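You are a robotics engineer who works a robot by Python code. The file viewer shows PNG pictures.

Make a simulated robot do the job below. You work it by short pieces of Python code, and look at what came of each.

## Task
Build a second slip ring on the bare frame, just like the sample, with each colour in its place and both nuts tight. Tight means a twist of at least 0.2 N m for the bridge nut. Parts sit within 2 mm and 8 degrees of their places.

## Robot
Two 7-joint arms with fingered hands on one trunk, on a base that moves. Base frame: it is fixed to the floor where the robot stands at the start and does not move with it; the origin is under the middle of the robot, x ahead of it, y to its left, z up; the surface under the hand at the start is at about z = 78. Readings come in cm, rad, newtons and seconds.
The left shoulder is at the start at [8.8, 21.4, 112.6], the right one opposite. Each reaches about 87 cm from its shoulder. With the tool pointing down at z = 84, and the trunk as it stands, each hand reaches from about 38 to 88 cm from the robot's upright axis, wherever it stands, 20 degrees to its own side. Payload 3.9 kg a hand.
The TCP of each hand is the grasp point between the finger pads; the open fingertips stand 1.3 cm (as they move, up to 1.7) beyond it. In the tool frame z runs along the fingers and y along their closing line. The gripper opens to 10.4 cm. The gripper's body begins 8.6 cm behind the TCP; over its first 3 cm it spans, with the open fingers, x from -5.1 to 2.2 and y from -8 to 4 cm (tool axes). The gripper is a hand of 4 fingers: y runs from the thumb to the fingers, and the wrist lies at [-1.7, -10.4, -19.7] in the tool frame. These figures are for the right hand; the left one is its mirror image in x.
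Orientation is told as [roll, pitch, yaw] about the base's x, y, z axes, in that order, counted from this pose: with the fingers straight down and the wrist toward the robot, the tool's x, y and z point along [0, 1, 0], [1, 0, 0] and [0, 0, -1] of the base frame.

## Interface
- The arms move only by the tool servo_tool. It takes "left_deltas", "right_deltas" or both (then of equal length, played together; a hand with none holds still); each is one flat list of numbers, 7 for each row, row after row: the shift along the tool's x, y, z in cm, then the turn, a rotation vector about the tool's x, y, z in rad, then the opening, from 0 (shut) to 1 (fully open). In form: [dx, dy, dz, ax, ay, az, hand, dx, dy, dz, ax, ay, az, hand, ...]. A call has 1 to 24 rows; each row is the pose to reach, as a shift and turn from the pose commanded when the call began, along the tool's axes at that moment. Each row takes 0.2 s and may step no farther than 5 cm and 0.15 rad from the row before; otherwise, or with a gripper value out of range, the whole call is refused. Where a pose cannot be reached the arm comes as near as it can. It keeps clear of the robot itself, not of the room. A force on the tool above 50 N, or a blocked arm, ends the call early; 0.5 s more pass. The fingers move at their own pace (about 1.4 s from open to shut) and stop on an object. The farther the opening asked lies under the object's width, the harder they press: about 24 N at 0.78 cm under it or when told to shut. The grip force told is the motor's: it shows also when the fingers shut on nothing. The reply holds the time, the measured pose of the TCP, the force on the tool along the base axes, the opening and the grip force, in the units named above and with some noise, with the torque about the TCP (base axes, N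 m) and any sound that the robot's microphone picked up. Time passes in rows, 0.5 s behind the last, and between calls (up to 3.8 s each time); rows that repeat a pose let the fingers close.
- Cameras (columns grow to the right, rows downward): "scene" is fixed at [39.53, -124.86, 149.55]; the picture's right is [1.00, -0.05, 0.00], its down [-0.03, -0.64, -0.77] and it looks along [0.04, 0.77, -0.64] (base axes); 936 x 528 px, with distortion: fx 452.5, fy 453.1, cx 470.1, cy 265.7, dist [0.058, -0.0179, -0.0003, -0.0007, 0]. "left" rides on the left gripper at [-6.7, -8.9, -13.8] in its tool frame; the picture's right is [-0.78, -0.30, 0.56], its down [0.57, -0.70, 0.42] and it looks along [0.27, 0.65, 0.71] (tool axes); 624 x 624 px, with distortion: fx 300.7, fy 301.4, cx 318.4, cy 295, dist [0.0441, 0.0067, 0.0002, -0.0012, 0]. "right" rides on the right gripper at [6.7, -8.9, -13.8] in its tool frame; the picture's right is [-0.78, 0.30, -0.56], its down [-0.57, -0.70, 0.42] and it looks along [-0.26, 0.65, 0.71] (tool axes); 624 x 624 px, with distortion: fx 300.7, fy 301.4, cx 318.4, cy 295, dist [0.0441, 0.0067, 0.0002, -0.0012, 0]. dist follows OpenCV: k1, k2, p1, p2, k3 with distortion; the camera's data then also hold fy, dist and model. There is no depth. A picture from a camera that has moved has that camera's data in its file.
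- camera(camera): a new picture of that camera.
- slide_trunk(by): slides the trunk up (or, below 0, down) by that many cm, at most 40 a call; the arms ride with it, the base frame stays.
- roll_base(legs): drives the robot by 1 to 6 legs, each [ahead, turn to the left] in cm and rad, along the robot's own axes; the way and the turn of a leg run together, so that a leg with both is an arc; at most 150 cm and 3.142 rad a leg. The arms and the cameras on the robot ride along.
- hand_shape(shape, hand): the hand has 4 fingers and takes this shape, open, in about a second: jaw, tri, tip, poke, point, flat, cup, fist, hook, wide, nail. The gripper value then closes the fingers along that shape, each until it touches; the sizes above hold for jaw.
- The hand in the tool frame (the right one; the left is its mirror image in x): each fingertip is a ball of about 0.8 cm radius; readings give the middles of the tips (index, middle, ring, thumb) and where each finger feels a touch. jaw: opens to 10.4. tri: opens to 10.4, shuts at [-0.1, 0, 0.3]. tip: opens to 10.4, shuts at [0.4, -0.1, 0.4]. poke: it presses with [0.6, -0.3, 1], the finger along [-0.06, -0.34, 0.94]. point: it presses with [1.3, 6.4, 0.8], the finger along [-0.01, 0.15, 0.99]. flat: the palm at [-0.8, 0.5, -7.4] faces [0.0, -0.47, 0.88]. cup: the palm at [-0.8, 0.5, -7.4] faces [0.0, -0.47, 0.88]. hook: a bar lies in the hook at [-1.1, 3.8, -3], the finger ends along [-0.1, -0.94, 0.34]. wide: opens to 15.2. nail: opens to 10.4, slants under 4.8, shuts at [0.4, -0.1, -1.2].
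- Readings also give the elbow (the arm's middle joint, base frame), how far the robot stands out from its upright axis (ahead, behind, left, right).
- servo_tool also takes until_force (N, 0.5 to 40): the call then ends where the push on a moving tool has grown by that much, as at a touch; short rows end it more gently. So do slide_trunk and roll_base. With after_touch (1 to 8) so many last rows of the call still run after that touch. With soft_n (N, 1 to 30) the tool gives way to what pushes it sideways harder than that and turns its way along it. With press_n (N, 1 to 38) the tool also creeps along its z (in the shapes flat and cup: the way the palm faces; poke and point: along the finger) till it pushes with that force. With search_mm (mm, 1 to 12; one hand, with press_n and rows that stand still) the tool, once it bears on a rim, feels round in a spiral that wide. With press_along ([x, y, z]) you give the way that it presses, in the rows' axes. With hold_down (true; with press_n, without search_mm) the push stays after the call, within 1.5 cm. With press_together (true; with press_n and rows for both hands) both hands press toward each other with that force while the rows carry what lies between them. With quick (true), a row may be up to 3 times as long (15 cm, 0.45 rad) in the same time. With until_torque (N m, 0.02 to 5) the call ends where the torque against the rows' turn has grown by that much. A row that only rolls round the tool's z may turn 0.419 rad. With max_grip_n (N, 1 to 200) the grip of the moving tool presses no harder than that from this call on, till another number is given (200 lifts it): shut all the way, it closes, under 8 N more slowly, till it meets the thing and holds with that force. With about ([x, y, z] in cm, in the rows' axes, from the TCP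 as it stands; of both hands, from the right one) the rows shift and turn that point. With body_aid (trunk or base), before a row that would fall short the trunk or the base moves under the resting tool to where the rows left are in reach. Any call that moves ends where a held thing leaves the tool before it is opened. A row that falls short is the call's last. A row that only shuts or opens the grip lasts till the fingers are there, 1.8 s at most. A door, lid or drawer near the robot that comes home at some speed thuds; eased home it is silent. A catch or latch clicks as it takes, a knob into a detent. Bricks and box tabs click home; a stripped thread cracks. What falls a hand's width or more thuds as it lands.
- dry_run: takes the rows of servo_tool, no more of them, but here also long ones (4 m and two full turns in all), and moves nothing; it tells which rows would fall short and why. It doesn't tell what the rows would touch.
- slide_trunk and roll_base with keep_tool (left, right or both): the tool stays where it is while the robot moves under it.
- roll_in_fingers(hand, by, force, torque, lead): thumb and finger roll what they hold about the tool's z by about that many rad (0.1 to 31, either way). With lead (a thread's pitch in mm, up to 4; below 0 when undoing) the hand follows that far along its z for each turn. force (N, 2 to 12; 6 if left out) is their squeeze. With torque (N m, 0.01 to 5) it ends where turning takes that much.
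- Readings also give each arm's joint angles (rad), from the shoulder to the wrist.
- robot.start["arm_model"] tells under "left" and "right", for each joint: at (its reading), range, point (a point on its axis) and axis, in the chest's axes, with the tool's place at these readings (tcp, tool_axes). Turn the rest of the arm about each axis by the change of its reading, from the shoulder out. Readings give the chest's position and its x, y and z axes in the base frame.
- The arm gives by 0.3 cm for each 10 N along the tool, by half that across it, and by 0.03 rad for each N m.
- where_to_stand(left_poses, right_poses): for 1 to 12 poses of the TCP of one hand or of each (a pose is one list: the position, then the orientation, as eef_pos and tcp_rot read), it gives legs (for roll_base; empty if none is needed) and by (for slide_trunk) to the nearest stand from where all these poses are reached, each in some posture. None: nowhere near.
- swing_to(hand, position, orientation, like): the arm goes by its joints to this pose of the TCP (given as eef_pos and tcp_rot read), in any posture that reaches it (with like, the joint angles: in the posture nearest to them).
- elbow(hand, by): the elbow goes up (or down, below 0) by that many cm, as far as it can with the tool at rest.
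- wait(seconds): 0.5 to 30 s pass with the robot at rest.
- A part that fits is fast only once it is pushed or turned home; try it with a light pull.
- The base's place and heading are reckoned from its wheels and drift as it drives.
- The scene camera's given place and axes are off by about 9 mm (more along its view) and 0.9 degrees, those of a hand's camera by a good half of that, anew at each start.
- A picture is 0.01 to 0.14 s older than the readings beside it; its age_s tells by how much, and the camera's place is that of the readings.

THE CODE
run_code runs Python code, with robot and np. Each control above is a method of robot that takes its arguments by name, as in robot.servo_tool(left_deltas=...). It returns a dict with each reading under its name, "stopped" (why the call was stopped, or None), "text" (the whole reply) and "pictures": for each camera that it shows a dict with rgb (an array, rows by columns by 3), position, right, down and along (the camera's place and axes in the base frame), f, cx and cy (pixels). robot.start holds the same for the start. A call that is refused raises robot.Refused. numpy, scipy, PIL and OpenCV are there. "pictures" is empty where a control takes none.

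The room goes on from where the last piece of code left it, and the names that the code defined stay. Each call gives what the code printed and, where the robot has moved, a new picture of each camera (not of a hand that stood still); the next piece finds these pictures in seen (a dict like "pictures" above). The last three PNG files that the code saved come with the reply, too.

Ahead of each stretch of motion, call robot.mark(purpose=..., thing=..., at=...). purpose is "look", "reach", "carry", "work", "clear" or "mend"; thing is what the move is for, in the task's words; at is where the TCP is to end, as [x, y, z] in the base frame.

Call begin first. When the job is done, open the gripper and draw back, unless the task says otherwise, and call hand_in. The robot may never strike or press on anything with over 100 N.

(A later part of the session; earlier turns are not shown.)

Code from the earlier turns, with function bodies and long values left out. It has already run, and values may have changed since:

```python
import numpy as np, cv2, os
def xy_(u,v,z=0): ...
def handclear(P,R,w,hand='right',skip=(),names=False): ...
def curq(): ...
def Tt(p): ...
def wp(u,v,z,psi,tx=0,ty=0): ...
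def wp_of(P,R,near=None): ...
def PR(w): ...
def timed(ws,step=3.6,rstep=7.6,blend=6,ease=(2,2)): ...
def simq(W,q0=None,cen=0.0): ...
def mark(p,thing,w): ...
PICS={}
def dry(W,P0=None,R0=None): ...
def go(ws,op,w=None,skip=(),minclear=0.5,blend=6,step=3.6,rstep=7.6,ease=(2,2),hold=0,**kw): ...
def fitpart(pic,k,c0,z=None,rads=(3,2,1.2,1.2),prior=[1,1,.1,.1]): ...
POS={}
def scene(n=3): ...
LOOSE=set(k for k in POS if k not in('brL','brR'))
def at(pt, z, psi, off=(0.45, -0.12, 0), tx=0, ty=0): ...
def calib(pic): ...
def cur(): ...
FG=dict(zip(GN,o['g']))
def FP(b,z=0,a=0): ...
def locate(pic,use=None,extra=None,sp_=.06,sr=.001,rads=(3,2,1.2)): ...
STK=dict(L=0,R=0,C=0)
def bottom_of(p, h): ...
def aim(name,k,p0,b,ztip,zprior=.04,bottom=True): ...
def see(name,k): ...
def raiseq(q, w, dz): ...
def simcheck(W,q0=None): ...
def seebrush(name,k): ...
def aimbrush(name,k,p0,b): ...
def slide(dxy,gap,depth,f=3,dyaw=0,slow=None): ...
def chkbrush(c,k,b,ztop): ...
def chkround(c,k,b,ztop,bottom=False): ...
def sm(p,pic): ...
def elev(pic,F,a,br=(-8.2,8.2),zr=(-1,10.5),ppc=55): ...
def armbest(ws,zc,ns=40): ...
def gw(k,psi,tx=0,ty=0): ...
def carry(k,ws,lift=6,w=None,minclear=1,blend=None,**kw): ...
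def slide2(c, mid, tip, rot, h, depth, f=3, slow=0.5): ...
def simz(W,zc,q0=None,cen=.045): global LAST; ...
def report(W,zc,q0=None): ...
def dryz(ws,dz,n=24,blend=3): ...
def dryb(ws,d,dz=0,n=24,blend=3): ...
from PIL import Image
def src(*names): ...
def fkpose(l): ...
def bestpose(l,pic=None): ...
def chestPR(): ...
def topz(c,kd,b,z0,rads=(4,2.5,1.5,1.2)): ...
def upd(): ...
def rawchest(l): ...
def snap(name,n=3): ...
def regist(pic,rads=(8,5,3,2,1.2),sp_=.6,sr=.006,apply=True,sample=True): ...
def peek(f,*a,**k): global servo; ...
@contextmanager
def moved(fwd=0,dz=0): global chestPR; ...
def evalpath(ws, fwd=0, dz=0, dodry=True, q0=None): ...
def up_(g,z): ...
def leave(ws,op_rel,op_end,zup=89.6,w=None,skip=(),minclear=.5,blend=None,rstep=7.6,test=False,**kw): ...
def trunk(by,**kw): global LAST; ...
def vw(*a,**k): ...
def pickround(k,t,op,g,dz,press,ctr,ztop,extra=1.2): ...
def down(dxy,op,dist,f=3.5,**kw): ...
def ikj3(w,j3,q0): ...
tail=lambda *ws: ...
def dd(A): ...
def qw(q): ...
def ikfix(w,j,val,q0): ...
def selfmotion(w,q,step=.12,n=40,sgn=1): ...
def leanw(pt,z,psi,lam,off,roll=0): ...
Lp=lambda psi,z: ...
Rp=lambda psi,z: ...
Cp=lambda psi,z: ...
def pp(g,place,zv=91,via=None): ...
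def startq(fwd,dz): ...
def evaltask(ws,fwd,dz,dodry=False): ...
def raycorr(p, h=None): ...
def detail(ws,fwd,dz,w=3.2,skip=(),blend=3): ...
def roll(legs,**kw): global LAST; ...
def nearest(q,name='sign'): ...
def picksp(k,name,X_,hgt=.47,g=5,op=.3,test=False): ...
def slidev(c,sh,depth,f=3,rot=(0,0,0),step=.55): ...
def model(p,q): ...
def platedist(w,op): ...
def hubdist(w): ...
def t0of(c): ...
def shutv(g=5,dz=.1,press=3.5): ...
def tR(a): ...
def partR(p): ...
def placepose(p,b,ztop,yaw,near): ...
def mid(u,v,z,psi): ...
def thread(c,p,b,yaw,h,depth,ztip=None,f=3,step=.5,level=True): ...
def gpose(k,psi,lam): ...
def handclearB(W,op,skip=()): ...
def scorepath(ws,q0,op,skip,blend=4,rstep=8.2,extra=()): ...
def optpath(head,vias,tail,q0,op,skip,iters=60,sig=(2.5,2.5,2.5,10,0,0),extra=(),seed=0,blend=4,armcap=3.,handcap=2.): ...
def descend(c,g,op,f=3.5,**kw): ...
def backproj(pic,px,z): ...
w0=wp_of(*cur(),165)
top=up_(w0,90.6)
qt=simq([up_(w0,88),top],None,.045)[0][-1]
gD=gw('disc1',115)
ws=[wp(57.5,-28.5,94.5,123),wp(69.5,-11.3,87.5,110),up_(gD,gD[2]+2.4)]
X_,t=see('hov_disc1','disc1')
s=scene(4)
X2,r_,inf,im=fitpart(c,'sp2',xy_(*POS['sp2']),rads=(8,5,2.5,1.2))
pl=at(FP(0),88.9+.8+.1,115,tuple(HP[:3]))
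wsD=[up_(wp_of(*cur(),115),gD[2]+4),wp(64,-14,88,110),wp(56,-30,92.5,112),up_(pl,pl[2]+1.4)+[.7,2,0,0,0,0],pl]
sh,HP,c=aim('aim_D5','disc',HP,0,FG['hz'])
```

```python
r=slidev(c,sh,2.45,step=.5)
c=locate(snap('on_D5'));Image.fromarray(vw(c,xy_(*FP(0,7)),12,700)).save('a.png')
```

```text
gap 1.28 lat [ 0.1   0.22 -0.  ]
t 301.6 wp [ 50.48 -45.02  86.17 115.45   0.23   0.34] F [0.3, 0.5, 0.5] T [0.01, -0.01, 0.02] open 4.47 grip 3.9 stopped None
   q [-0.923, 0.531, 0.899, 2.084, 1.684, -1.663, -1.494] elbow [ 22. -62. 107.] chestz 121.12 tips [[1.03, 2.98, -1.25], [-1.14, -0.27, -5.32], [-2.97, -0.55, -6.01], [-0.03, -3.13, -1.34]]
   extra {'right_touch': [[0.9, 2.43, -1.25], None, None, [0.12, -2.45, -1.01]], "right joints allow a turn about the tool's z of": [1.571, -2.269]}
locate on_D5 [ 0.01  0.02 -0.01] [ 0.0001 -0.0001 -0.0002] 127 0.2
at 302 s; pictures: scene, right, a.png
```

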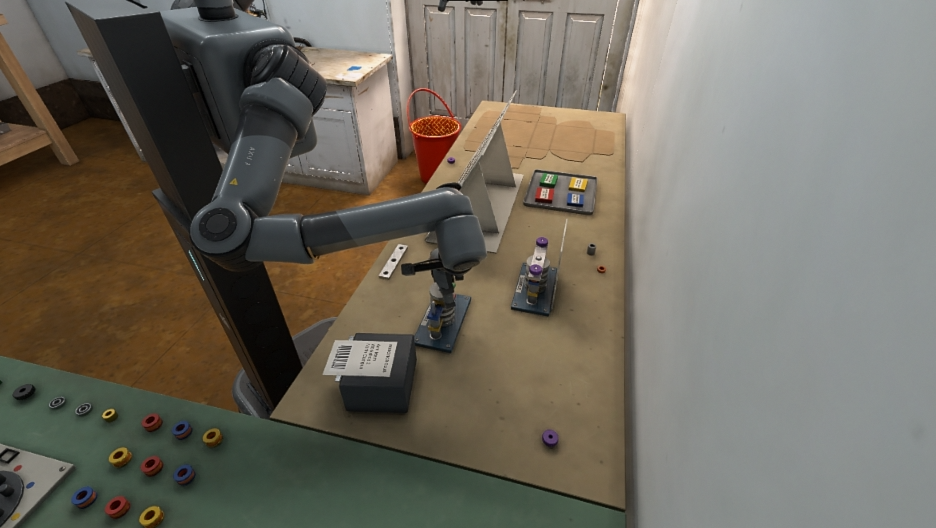

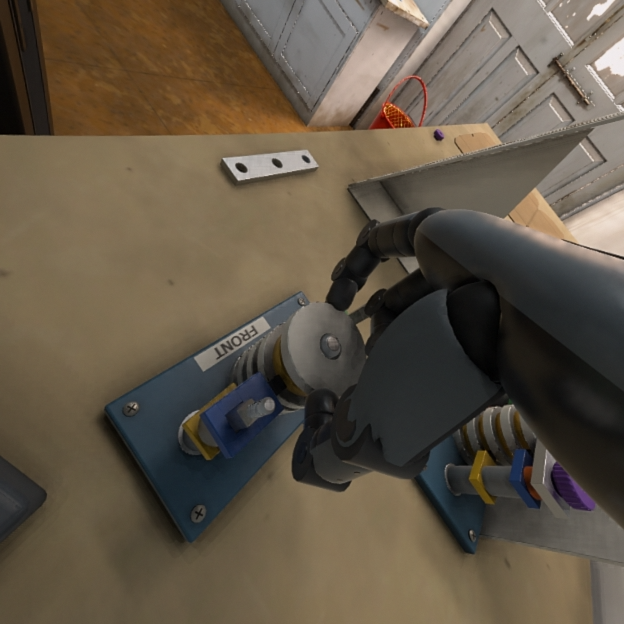

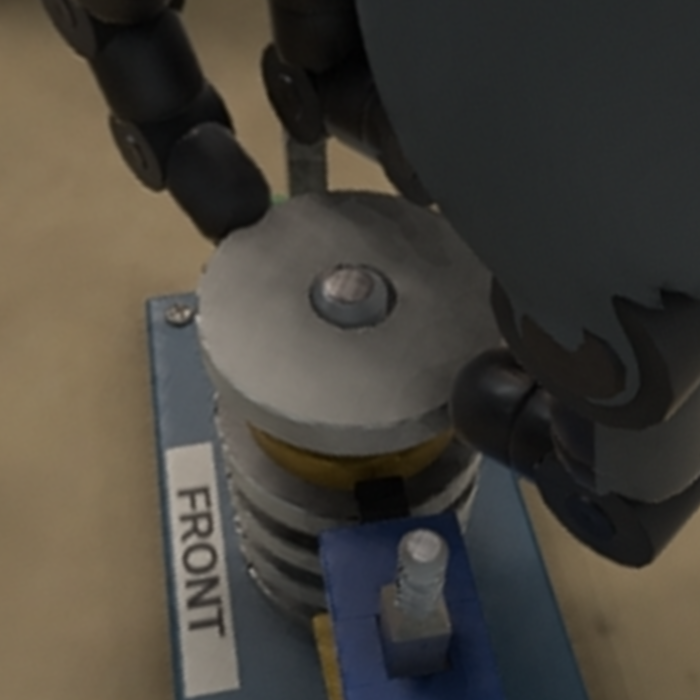

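```python
STK['C']=7.3;POS['sp2'][:2]=[79.5,-13.55]
w0=wp_of(*cur(),115);top=up_(w0,90.6);qt=simq([up_(w0,88),top],None,.045)[0][-1]
keep={}
for psi,lam in [(80,0),(72,5),(60,12)]:
    g=gpose('sp2',psi,lam)
    for nm,v0 in [('low',[wp(58,-27,93,105),g+[-5,2,12,5,0,0]]),('high',[wp(64,-30,99,100),g+[-1.5,-2,17,0,0,0]])]:
        vs,b=optpath([top],v0,[up_(g,g[2]+6),up_(g,g[2]+3)],qt,3.2,('sp2','table'),iters=40,extra=[g]);b.pop('soft');b.pop('self');print(psi,lam,nm,[v[:4].tolist() for v in vs],b);keep[psi,nm]=(g,vs,b)
```

```text
80 0 low [[58.1, -25.4, 95.3, 99.4], [74.9, -11.5, 90.8, 85.0]] {'n': 15, 'ok': True, 'nok': 0, 'arm': 3.3, 'an': 'card', 'hand': 2.0, 'hn': 'card', 'q': array([ 0.4 ,  0.91,  0.  ,  0.83,  1.37, -1.07, -0.98]), 'j4': (np.float64(0.83), np.float64(2.19))}
80 0 high [[64.2, -27.7, 101.6, 91.9], [78.7, -15.0, 94.3, 73.8]] {'n': 16, 'ok': True, 'nok': 0, 'arm': 3.3, 'an': 'card', 'hand': 2.0, 'hn': 'card', 'q': array([ 0.4 ,  0.95, -0.09,  0.83,  1.46, -1.03, -0.98]), 'j4': (np.float64(0.83), np.float64(2.14))}
72 5 low [[57.8, -23.8, 96.7, 99.0], [74.6, -12.1, 89.0, 81.5]] {'n': 15, 'ok': True, 'nok': 0, 'arm': 3.4, 'an': 'card', 'hand': 2.9, 'hn': 'or1', 'q': array([ 0.41,  0.92, -0.01,  0.81,  1.36, -1.06, -0.82]), 'j4': (np.float64(0.81), np.float64(2.21))}
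72 5 high [[64.1, -31.4, 101.9, 93.5], [78.5, -15.8, 95.5, 68.7]] {'n': 16, 'ok': True, 'nok': 0, 'arm': 3.4, 'an': 'card', 'hand': 2.9, 'hn': 'or1', 'q': array([ 0.41,  0.96, -0.12,  0.82,  1.46, -1.02, -0.81]), 'j4': (np.float64(0.82), np.float64(2.13))}
60 12 low [[60.9, -22.4, 98.9, 103.0], [73.7, -12.7, 86.6, 66.3]] {'n': 15, 'ok': True, 'nok': 0, 'arm': 3.0, 'an': 'card', 'hand': 2.3, 'hn': 'wall', 'q': array([ 0.4 ,  0.93, -0.04,  0.81,  1.38, -1.03, -0.57]), 'j4': (np.float64(0.81), np.float64(2.16))}
60 12 high [[61.9, -25.6, 95.6, 86.6], [75.8, -16.4, 95.7, 52.6]] {'n': 15, 'ok': True, 'nok': 0, 'arm': 2.9, 'an': 'card', 'hand': 2.3, 'hn': 'wall', 'q': array([ 0.4 ,  0.91,  0.  ,  0.81,  1.34, -1.04, -0.58]), 'j4': (np.float64(0.81), np.float64(2.16))}
at 302 s; pictures: none, as the robot has not moved
```

```python
g2,vs,b=keep[72,'low']
ws=vs+[up_(g2,g2[2]+6),up_(g2,g2[2]+3)]
W=leave(ws,.48,.30,skip=('sp2',),test=True,blend=[4,4,2],w=4.0)
mark('reach','grey spacer',g2)
r=leave(ws,.48,.30,skip=('sp2',),blend=[4,4,2],w=4.0)
X_,t=see('hov_sp2','sp2')
s=scene(4);Image.fromarray(np.hstack([topz(s,'disc',0,7.3),vw(s,xy_(*FP(0,4)),18,500)])).save('b.png')
W=picksp('sp2','hov_sp2',X_,test=True)
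```

```text
rows 20 clear (np.float64(2.7), 'frame')
every row is in reach arm (4.2, 'wall', True, array([ 0.36,  0.96,  0.01,  0.93,  1.36, -1.1 , -0.73]))
rows 20 clear (np.float64(2.7), 'frame')
every row is in reach arm (4.2, 'wall', True, array([ 0.36,  0.96,  0.01,  0.93,  1.36, -1.1 , -0.73]))
t 306.5 wp [ 80.02 -13.56  81.64  71.85   1.15   4.76] F [0.8, -0.2, 0.0] T [0.02, 0.01, -0.03] open 3.22 grip 0.0 stopped None
   q [0.361, 0.953, 0.028, 0.935, 1.344, -1.103, -0.733] elbow [ 48. -37. 107.] chestz 120.98 tips [[0.97, 2.27, -1.14], [-1.09, -0.31, -4.65], [-2.99, -0.64, -5.38], [0.04, -2.37, -1.3]]
   extra {"right joints allow a turn about the tool's z of": [2.269, -0.175]}
   arm clear [np.float64(4.503093322638321), 'wall']
sp2 at [ 79.32 -13.55  80.46] was [ 79.5  -13.55  80.46] [1.   0.62] 79 0.15 tool [ 0.42 -0.07  1.33]
disc top [7.2] 69 80 0.17
lat [0.23 0.03 0.02] dz 3.04 (3.1, 'card', True, array([ 0.42,  0.91,  0.  ,  0.8 ,  1.35, -1.06, -0.83])) every row is in reach (np.float64(3.0), 'card')
at 306 s; pictures: scene, right, a.png, b.png
```

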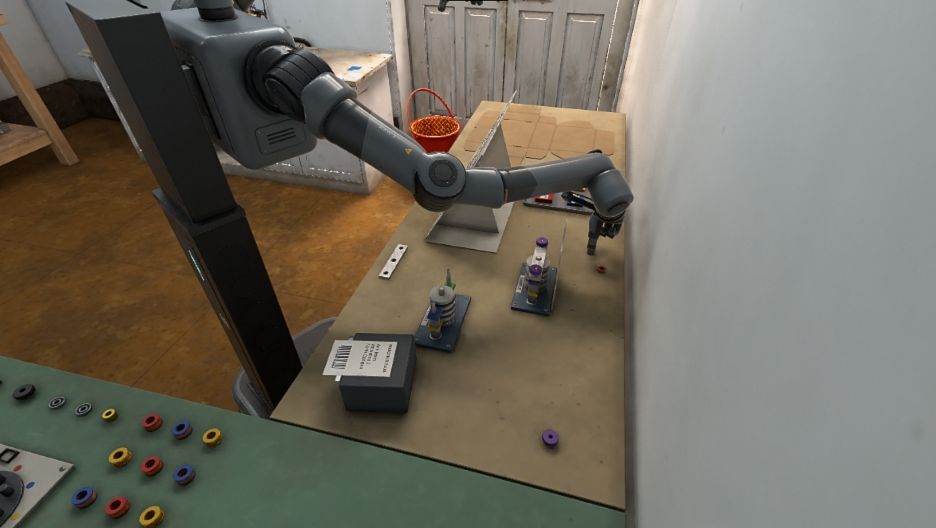

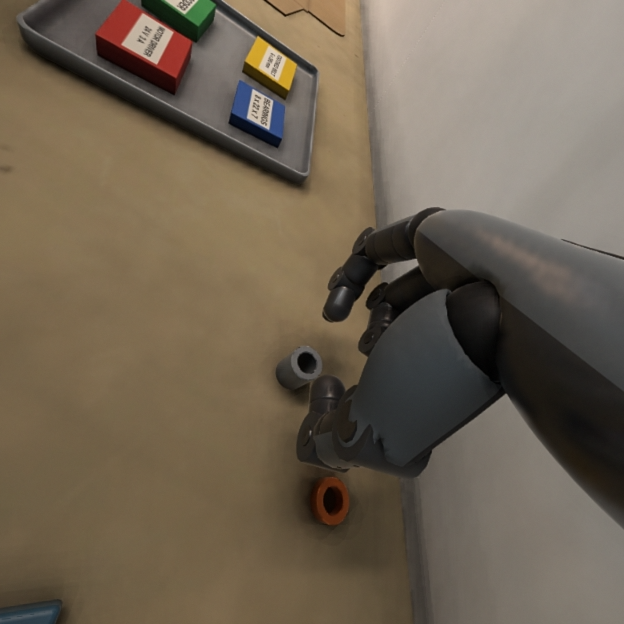

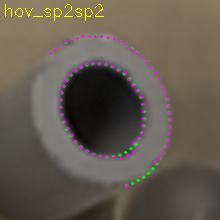

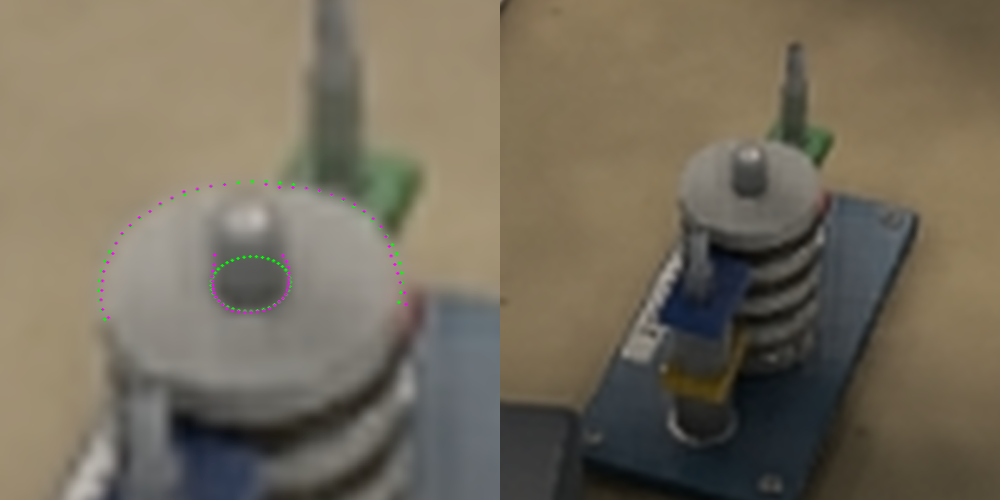

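```python
c=calib(PICS['hov_sp2']);X2,r_,inf,im=fitpart(c,'or1',xy_(*POS['or1']),rads=(8,5,2.5,1.2));print('or1',Tt(X2).round(2),r_.round(2),inf['n'])
HP=picksp('sp2','hov_sp2',X_)
bt=bottom_of(HP,2.4);LOOSE.discard('sp2');w0=wp_of(*cur(),72);keep={}
for psi in [50,58,120]:
    pl=leanw(FP(5),89.55,psi,5,bt);m1=g2.copy();m1[:4]=[73,-12,89,78];m2=g2.copy();m2[:4]=[58,-26,94.5,max(psi,80)]
    ws=[up_(w0,83),m1,m2,up_(pl,pl[2]+.8)+[1.2,3,0,3,0,0],pl];b=scorepath([w0]+ws,curq(),2.5,('table',));b.pop('soft')
    D=timed([w0]+ws,blend=[2.5,4,4,2]);print(psi,b,len(D),dry(np.vstack([D,up_(pl,pl[2]-4.2)]))[:120],[float(handclear(*PR(up_(pl,pl[2]-d)),3.0,names=True)[0]) for d in (0,3,3.5,4,4.5)]);keep[psi]=(pl,ws)
```

```text
or1 [ 82.06 -19.99  78.86] [1.   0.61] 84
lat [0.23 0.03 0.02] dz 3.04 (3.1, 'card', True, array([ 0.42,  0.91,  0.  ,  0.8 ,  1.35, -1.06, -0.83])) every row is in reach (np.float64(3.0), 'card')
t 308.2 wp [ 79.76 -13.5   78.62  71.85   1.15   4.76] F [-0.2, -0.4, 0.7] T [0.01, 0.0, 0.03] open 3.22 grip 0.0 stopped None
   q [0.394, 0.909, 0.01, 0.841, 1.342, -1.061, -0.803] elbow [ 48. -36. 106.] chestz 120.98 tips [[0.97, 2.27, -1.14], [-1.09, -0.31, -4.65], [-2.99, -0.64, -5.38], [0.04, -2.37, -1.3]]
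   extra {"right joints allow a turn about the tool's z of": [2.269, -0.175]}
t 309.9 wp [ 79.75 -13.5   78.65  71.85   1.15   4.76] F [-0.3, 0.6, 0.4] T [-0.04, 0.05, 0.0] open 1.56 grip 3.9 stopped None
   q [0.393, 0.909, 0.01, 0.841, 1.34, -1.061, -0.801] elbow [ 48. -36. 106.] chestz 120.98 tips [[0.77, 1.24, -1.21], [-1.12, -0.31, -5.07], [-2.97, -0.62, -5.87], [0.03, -1.78, -1.4]]
   extra {'left_mean force': [0.15, 0.01, -0.04], 'right_mean force': [-0.11, 0.09, 0.03], 'right_touch': [[0.56, 0.79, -1.17], None, None, [0.04, -1.12, -1.4]], "right joints allow a turn about the tool's z of": [2.269, -0.175]}
held [ 0.28 -0.01 -1.76] [-1.3 -5.5] exp [ 0.44 -0.16 -1.72] [-1.2 -4.7] 119 0.19 ray -0.28
50 {'n': 14, 'ok': False, 'nok': 1, 'arm': 4.8, 'an': 'card', 'hand': 2.3, 'hn': 'frame', 'q': array([-1.12,  0.42,  0.79,  2.48,  1.33, -0.93, -0.28]), 'j4': (np.float64(0.99), np.float64(2.48)), 'self': 8.128943342575056} 17 every row is in reach [2.5, 1.0, 0.7, 0.5, 0.1]
58 {'n': 14, 'ok': True, 'nok': 0, 'arm': 4.8, 'an': 'card', 'hand': 2.2, 'hn': 'frame', 'q': array([-1.08,  0.32,  0.87,  2.45,  1.36, -1.19, -0.47]), 'j4': (np.float64(0.99), np.float64(2.45)), 'self': 7.083397524975744} 16 every row is in reach [2.5, 1.0, 0.7, 0.3, -0.1]
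120 {'n': 14, 'ok': True, 'nok': 0, 'arm': 4.8, 'an': 'card', 'hand': 2.4, 'hn': 'frame', 'q': array([-0.91,  0.69,  0.88,  2.15,  1.77, -1.68, -1.32]), 'j4': (np.float64(0.99), np.float64(2.15)), 'self': 12.444408793569565} 16 every row is in reach [2.5, 1.0, 0.7, 0.5, 0.1]
at 310 s; pictures: scene, right, b.png
```

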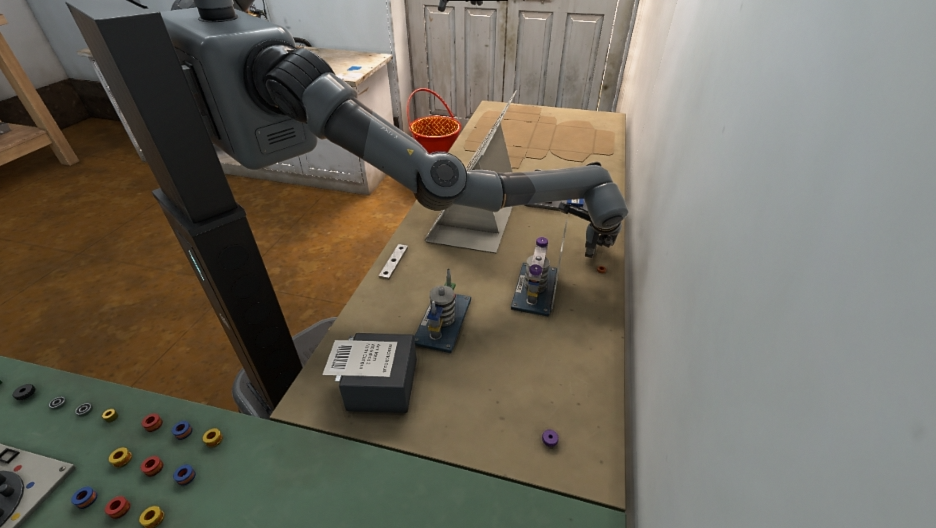

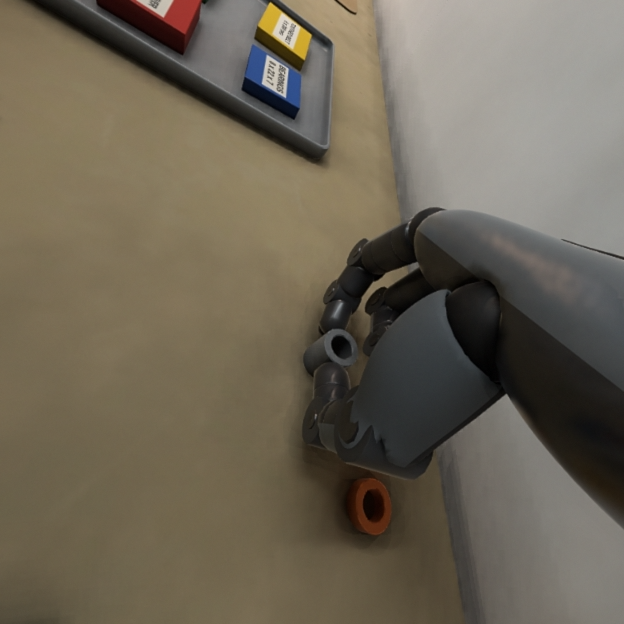

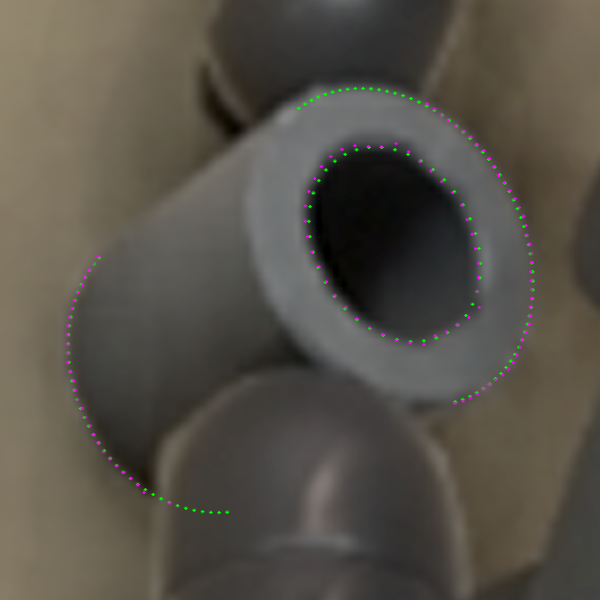

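```python
pl,ws=keep[58]
mark('carry','grey spacer',up_(pl,pl[2]-3.8))
r=go(ws,0,blend=[2.5,4,4,2],skip=('table',),minclear=1)
sh,HP2,c=aim('aim_sp2','sp',HP,5,FG['tz'])
s_,ray,m=raycorr(HP2);print(s_,m)
```

```text
rows 16 clear (np.float64(2.1), 'frame') every row is in reach arm (3.7, 'card', True, array([-1.07,  0.31,  0.87,  2.45,  1.36, -1.2 , -0.47]))
t 313.6 wp [ 50.3  -40.13  90.05  57.93   1.15   5.21] F [0.5, 0.8, 0.4] T [0.01, 0.02, -0.03] open 1.38 grip 5.0 stopped None
   q [-0.93, 0.197, 0.923, 2.461, 1.292, -1.365, -0.503] elbow [ 14. -58. 104.] chestz 121.02 tips [[0.77, 1.24, -1.21], [-1.08, -0.14, -5.46], [-3.04, -0.59, -6.19], [0.01, -1.71, -1.29]]
   extra {'right_touch': [[0.48, 0.83, -0.96], None, None, [-0.11, -1.11, -1.25]], "right joints allow a turn about the tool's z of": [0.175, -3.316]}
   arm clear [np.float64(16.29256232151434), 'printer']
locate aim_sp2 [ 0.1  -0.12  0.01] [-0.0004  0.0001 -0.0002] 133 0.26
part [ 0.26 -0.11 -1.82] [-1.3 -3.4] 120 0.23 under [ 0.12 -0.05  0.65] tip [ 0.11 -0.05  1.57] shift [-0.01 -0.    0.92] touch [[0.48, 0.83, -0.96], None, None, [-0.11, -1.11, -1.25]]
-0.025352222310457535 [ 0.185 -0.14  -1.105]
at 314 s; pictures: scene, right, a.png
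```

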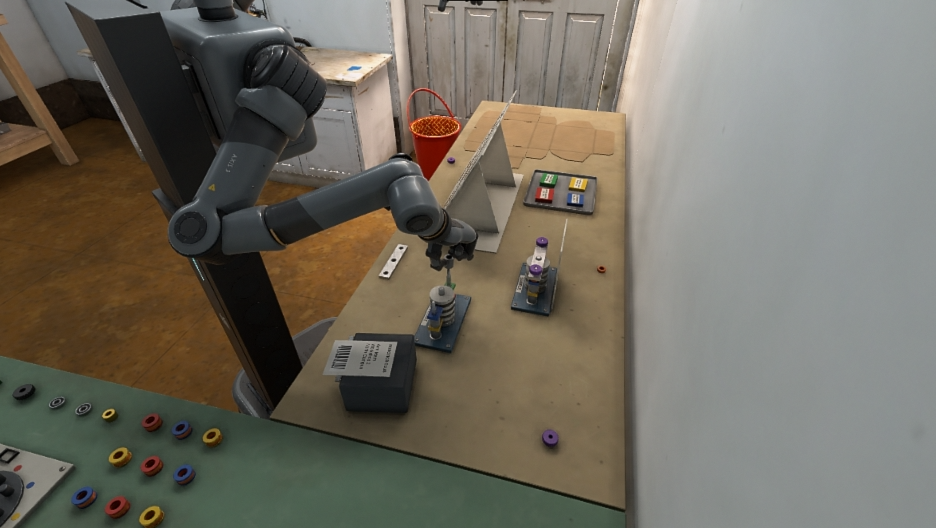

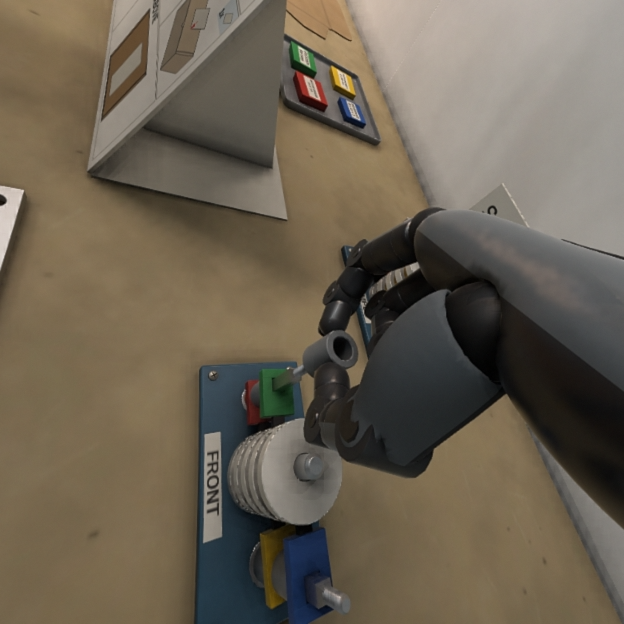

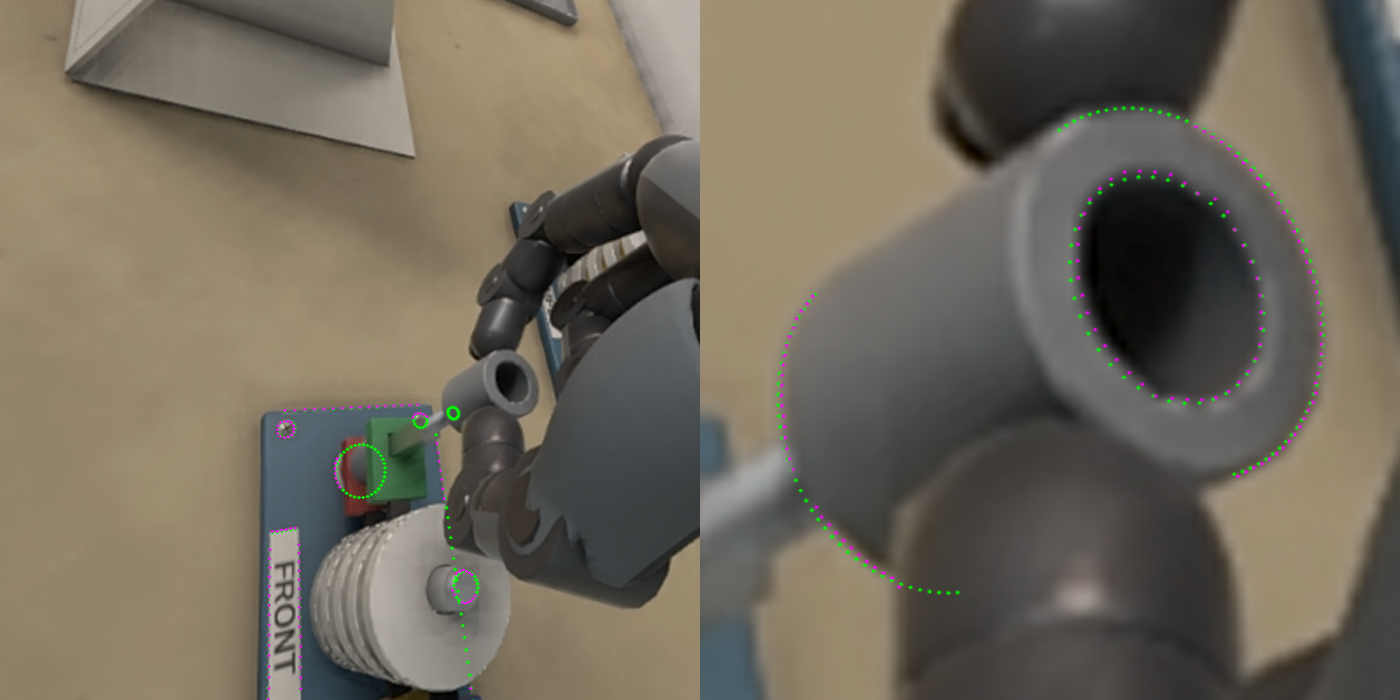

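```python
r=slidev(c,sh,3.8)
c=locate(snap('on_sp2'));Image.fromarray(vw(c,xy_(*FP(4,7)),11,700)).save('a.png')
STK['L']=7.3;POS['or1'][:2]=[82.22,-19.98]
w0=wp_of(*cur(),58);top=up_(w0,90.4);qt=simq([up_(w0,88),top],None,.045)[0][-1]
for lam in [-15,0,15]:
    print(lam,[(psi,float(h[0]),h[1][:2]) for psi in range(-90,130,10) for h in [handclear(*PR(gpose('or1',psi,lam)),3.0,skip=('or1','table'),names=True)] if h[0]>.4])
```

```text
gap 0.91 lat [ 0.07 -0.02  0.01]
t 315.7 wp [ 50.36 -40.16  86.15  57.93   1.09   5.27] F [-0.5, 0.7, 0.4] T [0.01, 0.01, -0.03] open 1.39 grip 4.9 stopped None
   q [-0.918, 0.164, 0.831, 2.398, 1.216, -1.306, -0.571] elbow [ 13. -57. 103.] chestz 121.02 tips [[0.77, 1.24, -1.21], [-1.08, -0.14, -5.46], [-3.04, -0.59, -6.19], [0.01, -1.71, -1.29]]
   extra {'right_touch': [[0.42, 0.8, -1.07], None, None, [-0.11, -1.08, -1.29]], "right joints allow a turn about the tool's z of": [0.349, -3.316]}
locate on_sp2 [ 0.03 -0.09  0.03] [-0.0002 -0.0001 -0.0001] 94 0.18
-15 [(-60, 1.5, 'wa'), (-50, 1.5, 'wa'), (-40, 1.0, 'wa'), (-30, 0.7, 'wa'), (-20, 0.5, 'wa'), (-10, 0.5, 'wa'), (0, 0.7, 'wa'), (10, 0.6, 'ca')]
0 [(-70, 1.6, 'wa'), (-60, 2.5, 'wa'), (-50, 1.8, 'wa'), (-40, 1.3, 'wa'), (-30, 0.8, 'wa'), (-20, 0.6, 'wa')]
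15 [(-90, 1.5, 'wa'), (-80, 3.0, 'wa'), (-70, 3.1, 'ca'), (-60, 2.7, 'ca'), (-50, 1.8, 'ca'), (-40, 0.5, 'ca')]
at 316 s; pictures: scene, right, a.png
```

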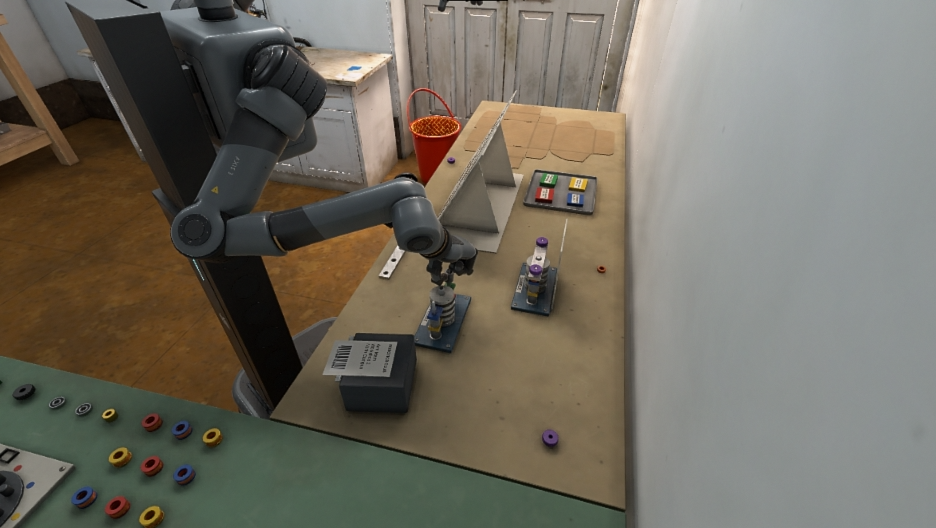

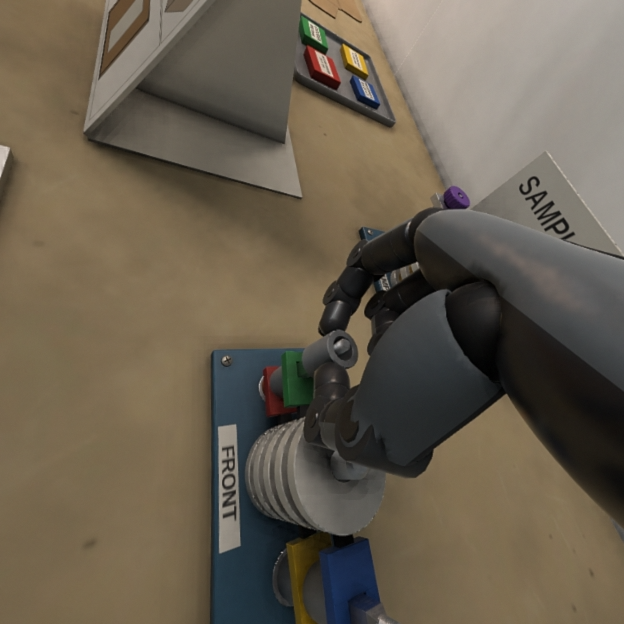

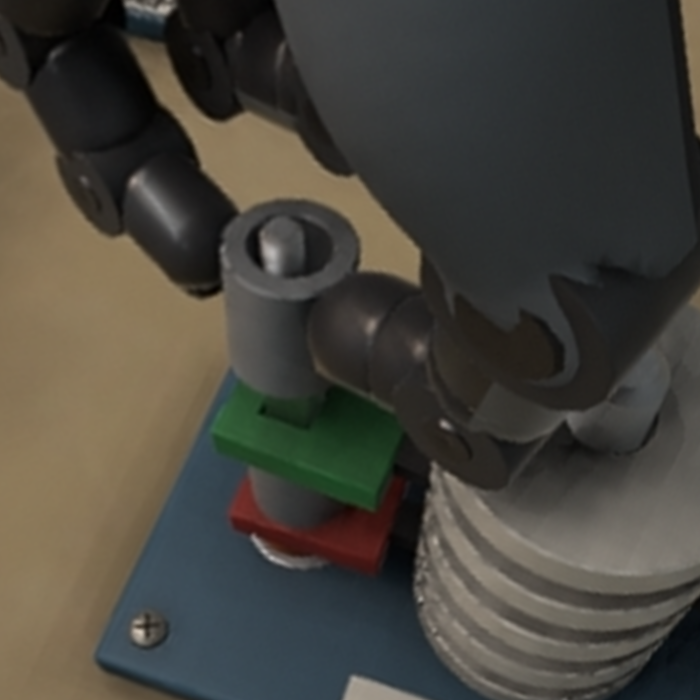

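```python
keep={}
for psi,lam in [(-48,0),(-55,8)]:
    g=gpose('or1',psi,lam)
    for nm,v0 in [('round',[wp(76,-46,99,30),g+[-2,-14,14,0,0,0]]),('over',[wp(68,-34,101,35),g+[-2,-4,19,15,0,0]])]:
        vs,b=optpath([top,top+[3,-1,1,0,0,0]],v0,[up_(g,g[2]+6)+[-.7,-.7,0,0,0,0],up_(g,g[2]+2.4)],qt,3.1,('or1','table'),iters=45,extra=[g],handcap=1.4);b.pop('soft');b.pop('self');print(psi,lam,nm,[v[:4].tolist() for v in vs],b);keep[psi,nm]=(g,vs,b)
```

```text
-48 0 round [[70.4, -41.2, 102.3, 7.9], [79.5, -27.8, 96.2, -32.1]] {'n': 17, 'ok': True, 'nok': 0, 'arm': 3.0, 'an': 'sign', 'hand': 1.7, 'hn': 'wall', 'q': array([ 0.44,  0.74, -0.18,  0.84,  0.15, -1.41,  1.74]), 'j4': (np.float64(0.84), np.float64(2.38))}
-48 0 over [[64.3, -28.0, 103.8, 21.2], [78.2, -26.1, 96.4, -15.7]] {'n': 16, 'ok': True, 'nok': 0, 'arm': 3.0, 'an': 'sign', 'hand': 1.7, 'hn': 'wall', 'q': array([ 0.44,  0.74, -0.17,  0.83,  0.14, -1.41,  1.74]), 'j4': (np.float64(0.83), np.float64(2.44))}
-55 8 round [[67.7, -43.8, 101.0, 12.7], [80.4, -31.2, 95.9, -30.2]] {'n': 17, 'ok': True, 'nok': 0, 'arm': 3.0, 'an': 'sign', 'hand': 2.3, 'hn': 'card', 'q': array([ 0.39,  0.67, -0.02,  0.9 ,  0.03, -1.4 ,  1.86]), 'j4': (np.float64(0.9), np.float64(2.38))}
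-55 8 over [[63.8, -29.9, 103.2, 16.5], [80.5, -28.6, 94.1, -33.8]] {'n': 17, 'ok': True, 'nok': 0, 'arm': 3.2, 'an': 'sign', 'hand': 2.2, 'hn': 'card', 'q': array([ 0.38,  0.69, -0.04,  0.91,  0.05, -1.4 ,  1.87]), 'j4': (np.float64(0.91), np.float64(2.45))}
at 316 s; pictures: none, as the robot has not moved
```

```python
gO,vs,b=keep[-48,'round']
ws=[top+[3,-1,1.2,0,0,0]]+vs+[up_(gO,gO[2]+6)+[-.7,-.7,0,0,0,0],up_(gO,gO[2]+2.4)]
W=leave(ws,.30,.30,zup=89.2,skip=('or1',),test=True,blend=[3,4,4,2],rstep=8.2)
mark('reach','orange spacer',gO)
r=leave(ws,.30,.30,zup=89.2,skip=('or1',),blend=[3,4,4,2],rstep=8.2)
X_,t=see('hov_or1','or1')
s=scene(4);Image.fromarray(vw(s,xy_(*FP(0,4)),18,600)).save('b.png')
print(simcheck(np.array([up_(gO,79),gO])))
```

```text
rows 21 clear (np.float64(1.7), 'wall')
every row is in reach arm (3.3, 'sign', True, array([ 0.42,  0.77, -0.15,  0.92,  0.15, -1.48,  1.72]))
rows 21 clear (np.float64(1.7), 'wall')
every row is in reach arm (3.3, 'sign', True, array([ 0.42,  0.77, -0.15,  0.92,  0.15, -1.48,  1.72]))
t 321.2 wp [ 82.11 -20.26  79.97 -47.61  -0.46   0.  ] F [0.1, 1.2, -0.1] T [-0.01, -0.01, -0.01] open 3.21 grip 0.1 stopped None
   q [0.396, 0.77, -0.145, 0.963, 0.145, -1.499, 1.726] elbow [ 45. -33. 103.] chestz 120.94 tips [[0.84, 2.38, -1.21], [-1.04, -0.25, -4.56], [-3.0, -0.69, -5.39], [0.02, -2.51, -1.32]]
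   extra {"right joints allow a turn about the tool's z of": [0.349, -2.269]}
   arm clear [np.float64(3.465119996638471), 'sign']
or1 at [ 82.14 -20.07  78.86] was [ 82.22 -19.98  78.86] [1.   0.62] 84 0.18 tool [ 0.39 -0.07  1.25]
(3.0, 'sign', True, array([ 0.44,  0.74, -0.18,  0.84,  0.15, -1.41,  1.74]))
at 321 s; pictures: scene, right, a.png, b.png
```

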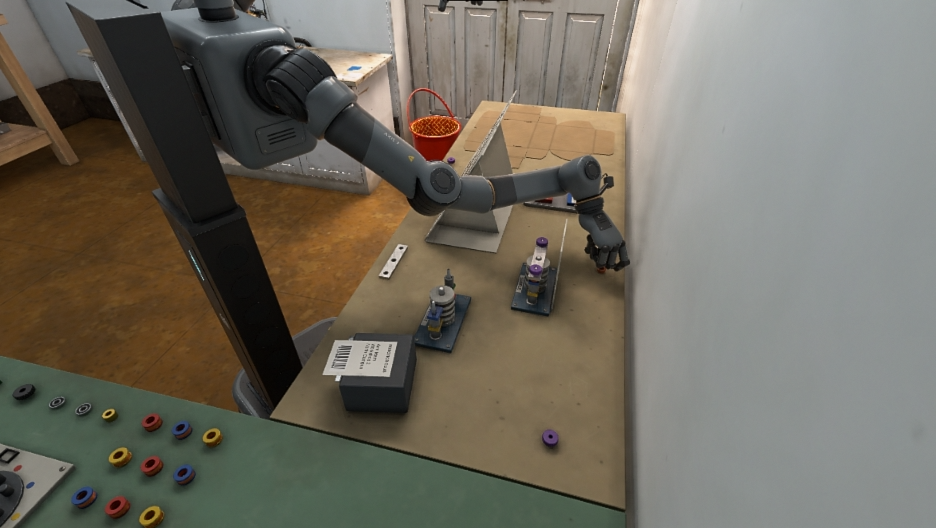

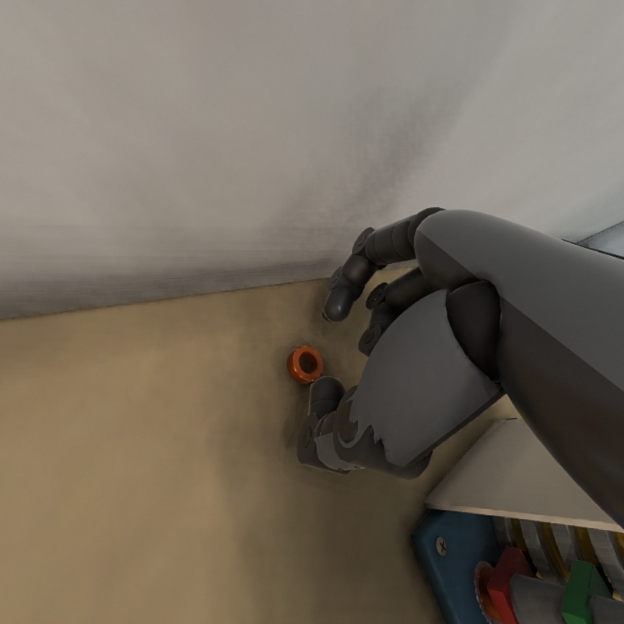

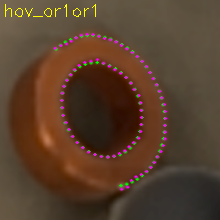

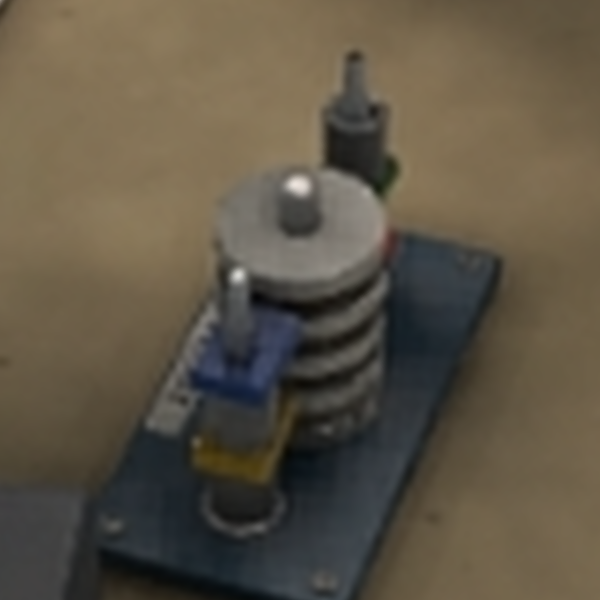

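```python
LOOSE.discard('or1');qg=simq([gO],None,.045)[0][-1]
for psi in [30,36,42]:
    pl=at(FP(-5),89.5+.8,psi,(.42,-.12,-1.25));ws=[up_(gO,82),wp(79.5,-30,91,-38),wp(73,-46,94,0),up_(pl,pl[2]+1.2)+[3,0,0,-3,0,0],pl]
    b=scorepath([gO]+ws,qg,2.2,('table',));b.pop('soft');D=timed([gO]+ws,blend=[2.5,4,5,2],rstep=8.2)
    print(psi,b,len(D),dry(np.vstack([gO,D,up_(pl,85.5)]))[:100],[float(handclear(*PR(up_(pl,z)),2.9,names=True)[0]) for z in (86.5,86,85.6,85.2)])
```

```text
30 {'n': 17, 'ok': True, 'nok': 0, 'arm': 3.8, 'an': 'sign', 'hand': -1.1, 'hn': 'card', 'q': array([-1.12,  0.03,  0.93,  2.45,  1.11, -1.08, -0.31]), 'j4': (np.float64(0.98), np.float64(2.45)), 'self': 2.602854619945038} 19 every row is in reach [0.7, 0.5, 0.5, 0.2]
36 {'n': 17, 'ok': True, 'nok': 0, 'arm': 3.8, 'an': 'sign', 'hand': -1.1, 'hn': 'card', 'q': array([-1.12,  0.06,  0.96,  2.41,  1.21, -1.1 , -0.43]), 'j4': (np.float64(0.98), np.float64(2.41)), 'self': 3.3473659735791017} 19 every row is in reach [0.7, 0.5, 0.3, 0.1]
42 {'n': 17, 'ok': True, 'nok': 0, 'arm': 3.8, 'an': 'sign', 'hand': -1.1, 'hn': 'card', 'q': array([-1.12,  0.1 ,  0.98,  2.38,  1.31, -1.13, -0.54]), 'j4': (np.float64(0.98), np.float64(2.38)), 'self': 3.901093274825371} 19 every row is in reach [0.7, 0.4, 0.0, -0.2]
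at 321 s; pictures: scene
```

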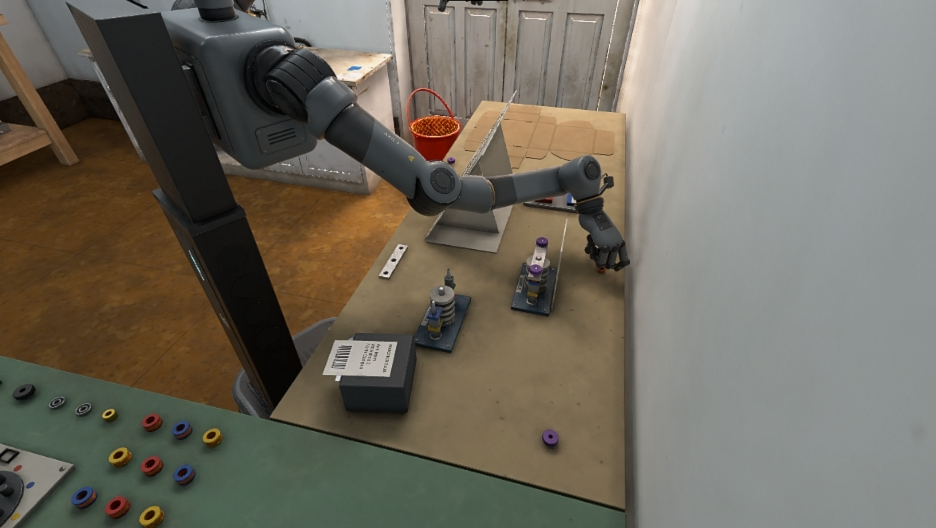

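```python
pl=at(FP(-5),89.5+.8,35,(.42,-.12,-1.25))
vs,b=optpath([gO,up_(gO,82)],[wp(80.3,-29,93,-42),wp(76,-45,96,-8)],[up_(pl,pl[2]+1.2)+[3,0,0,-3,0,0],pl],qg,2.4,('table',),iters=50,handcap=1.6);print(vs,b)
assert b['hand']>=1.3 and b['arm']>2.5
HP=pickround('or1',t,.30,5,.1,3.5,(.42,-.1),-1.27,1.22)
pl=at(FP(-5),89.6+.8,35,tuple(HP[:3]))
mark('carry','orange spacer',up_(pl,85.6))
r=go([up_(wp_of(*cur(),-48),82)]+vs+[up_(pl,pl[2]+1.2)+[3,0,0,-3,0,0],pl],0,blend=[2.5,4,4,3],rstep=8.2,skip=('table',),minclear=1,ease=(3,2))
sh,HP2,c=aim('aim_or1','orr',HP,-5,FG['tz']);print(raycorr(HP2))
```

```text
[array([ 78.1, -26.3,  96.9, -39.3,   0. ,   0. ]), array([ 74.2, -42.8, 100.3, -11.3,   0. ,   0. ])] {'n': 18, 'ok': True, 'nok': 0, 'arm': 3.7, 'an': 'sign', 'hand': 1.5, 'hn': 'frame', 'q': array([-1.11,  0.05,  0.96,  2.42,  1.19, -1.11, -0.41]), 'j4': (np.float64(0.98), np.float64(2.42)), 'soft': 6.495982521095051, 'self': 3.152450126969754}
t 323.5 wp [ 82.24 -20.18  77.64 -47.61  -0.46   0.11] F [1.3, 0.1, 2.2] T [-0.03, 0.01, -0.04] open 3.02 grip 0.0 stopped stopped in row 8 (right hand): the force on the tool changed by as much as was asked; the commanded pose now lies on the row's line, as far along as the tool got
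   q [0.421, 0.744, -0.171, 0.873, 0.133, -1.429, 1.745] elbow [ 45. -32. 103.] chestz 120.94 tips [[0.88, 2.18, -1.16], [-1.04, -0.25, -4.56], [-3.0, -0.69, -5.39], [0.09, -2.43, -1.28]]
   extra {'right_touch': [[1.32, 1.67, -0.4], None, None, [0.64, -1.9, -0.42]], "right joints allow a turn about the tool's z of": [0.349, -2.094], 'stopped in row 8 (right hand)': "the force on the tool changed by as much as was asked; the commanded pose now lies on the row's line, as far along as the tool got"}
t 324.6 wp [ 82.19 -20.19  77.55 -47.61  -0.57   0.29] F [-0.2, 1.1, 2.5] T [0.01, 0.02, 0.01] open 1.55 grip 4.7 stopped None
   q [0.422, 0.742, -0.173, 0.867, 0.134, -1.426, 1.745] elbow [ 45. -33. 103.] chestz 120.94 tips [[0.83, 1.4, -1.12], [-1.05, -0.22, -4.67], [-3.06, -0.69, -5.52], [0.12, -1.77, -1.45]]
   extra {'left_mean force': [-0.2, 0.11, -0.14], 'right_mean force': [-0.2, 0.23, 3.16], 'right_touch': [[0.86, 0.71, -1.19], None, None, [0.44, -1.18, -0.78]], "right joints allow a turn about the tool's z of": [0.349, -2.094]}
held [ 0.35 -0.15 -1.25] [ 2.3 -1.4] 123 0.27
rows 21 clear (np.float64(1.3), 'frame') every row is in reach arm (3.2, 'sign', True, array([-1.09,  0.03,  0.97,  2.43,  1.18, -1.13, -0.42]))
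t 329.3 wp [ 50.21 -50.33  88.95  34.72   0.4    0.23] F [-0.4, 0.2, 0.4] T [-0.02, 0.0, 0.0] open 1.41 grip 4.8 stopped None
   q [-1.018, -0.016, 1.014, 2.438, 1.15, -1.213, -0.431] elbow [  8. -56. 104.] chestz 121.06 tips [[0.85, 1.18, -1.15], [-1.01, -0.28, -5.61], [-2.97, -0.5, -6.31], [-0.02, -1.81, -1.38]]
   extra {'right_touch': [[0.71, 0.64, -1.25], None, None, [0.07, -1.1, -1.2]], "right joints allow a turn about the tool's z of": [0.175, -3.316]}
   arm clear [np.float64(17.440124136193106), 'printer']
locate aim_or1 [ 0.11 -0.07  0.03] [ 0.0003  0.0001 -0.    ] 177 0.26
part [ 0.36 -0.14 -1.22] [3.9 5.8] 95 0.26 under [ 0.44 -0.19 -0.43] tip [ 0.35 -0.18  0.5 ] shift [-0.09  0.02  0.93] touch [[0.71, 0.64, -1.25], None, None, [0.07, -1.1, -1.2]]
(np.float64(-0.12148127693598688), array([-0.40810734,  0.5129483 ,  0.75520357]), array([ 0.39 , -0.23 , -1.225]))
at 329 s; pictures: scene, right, b.png, a.png
```

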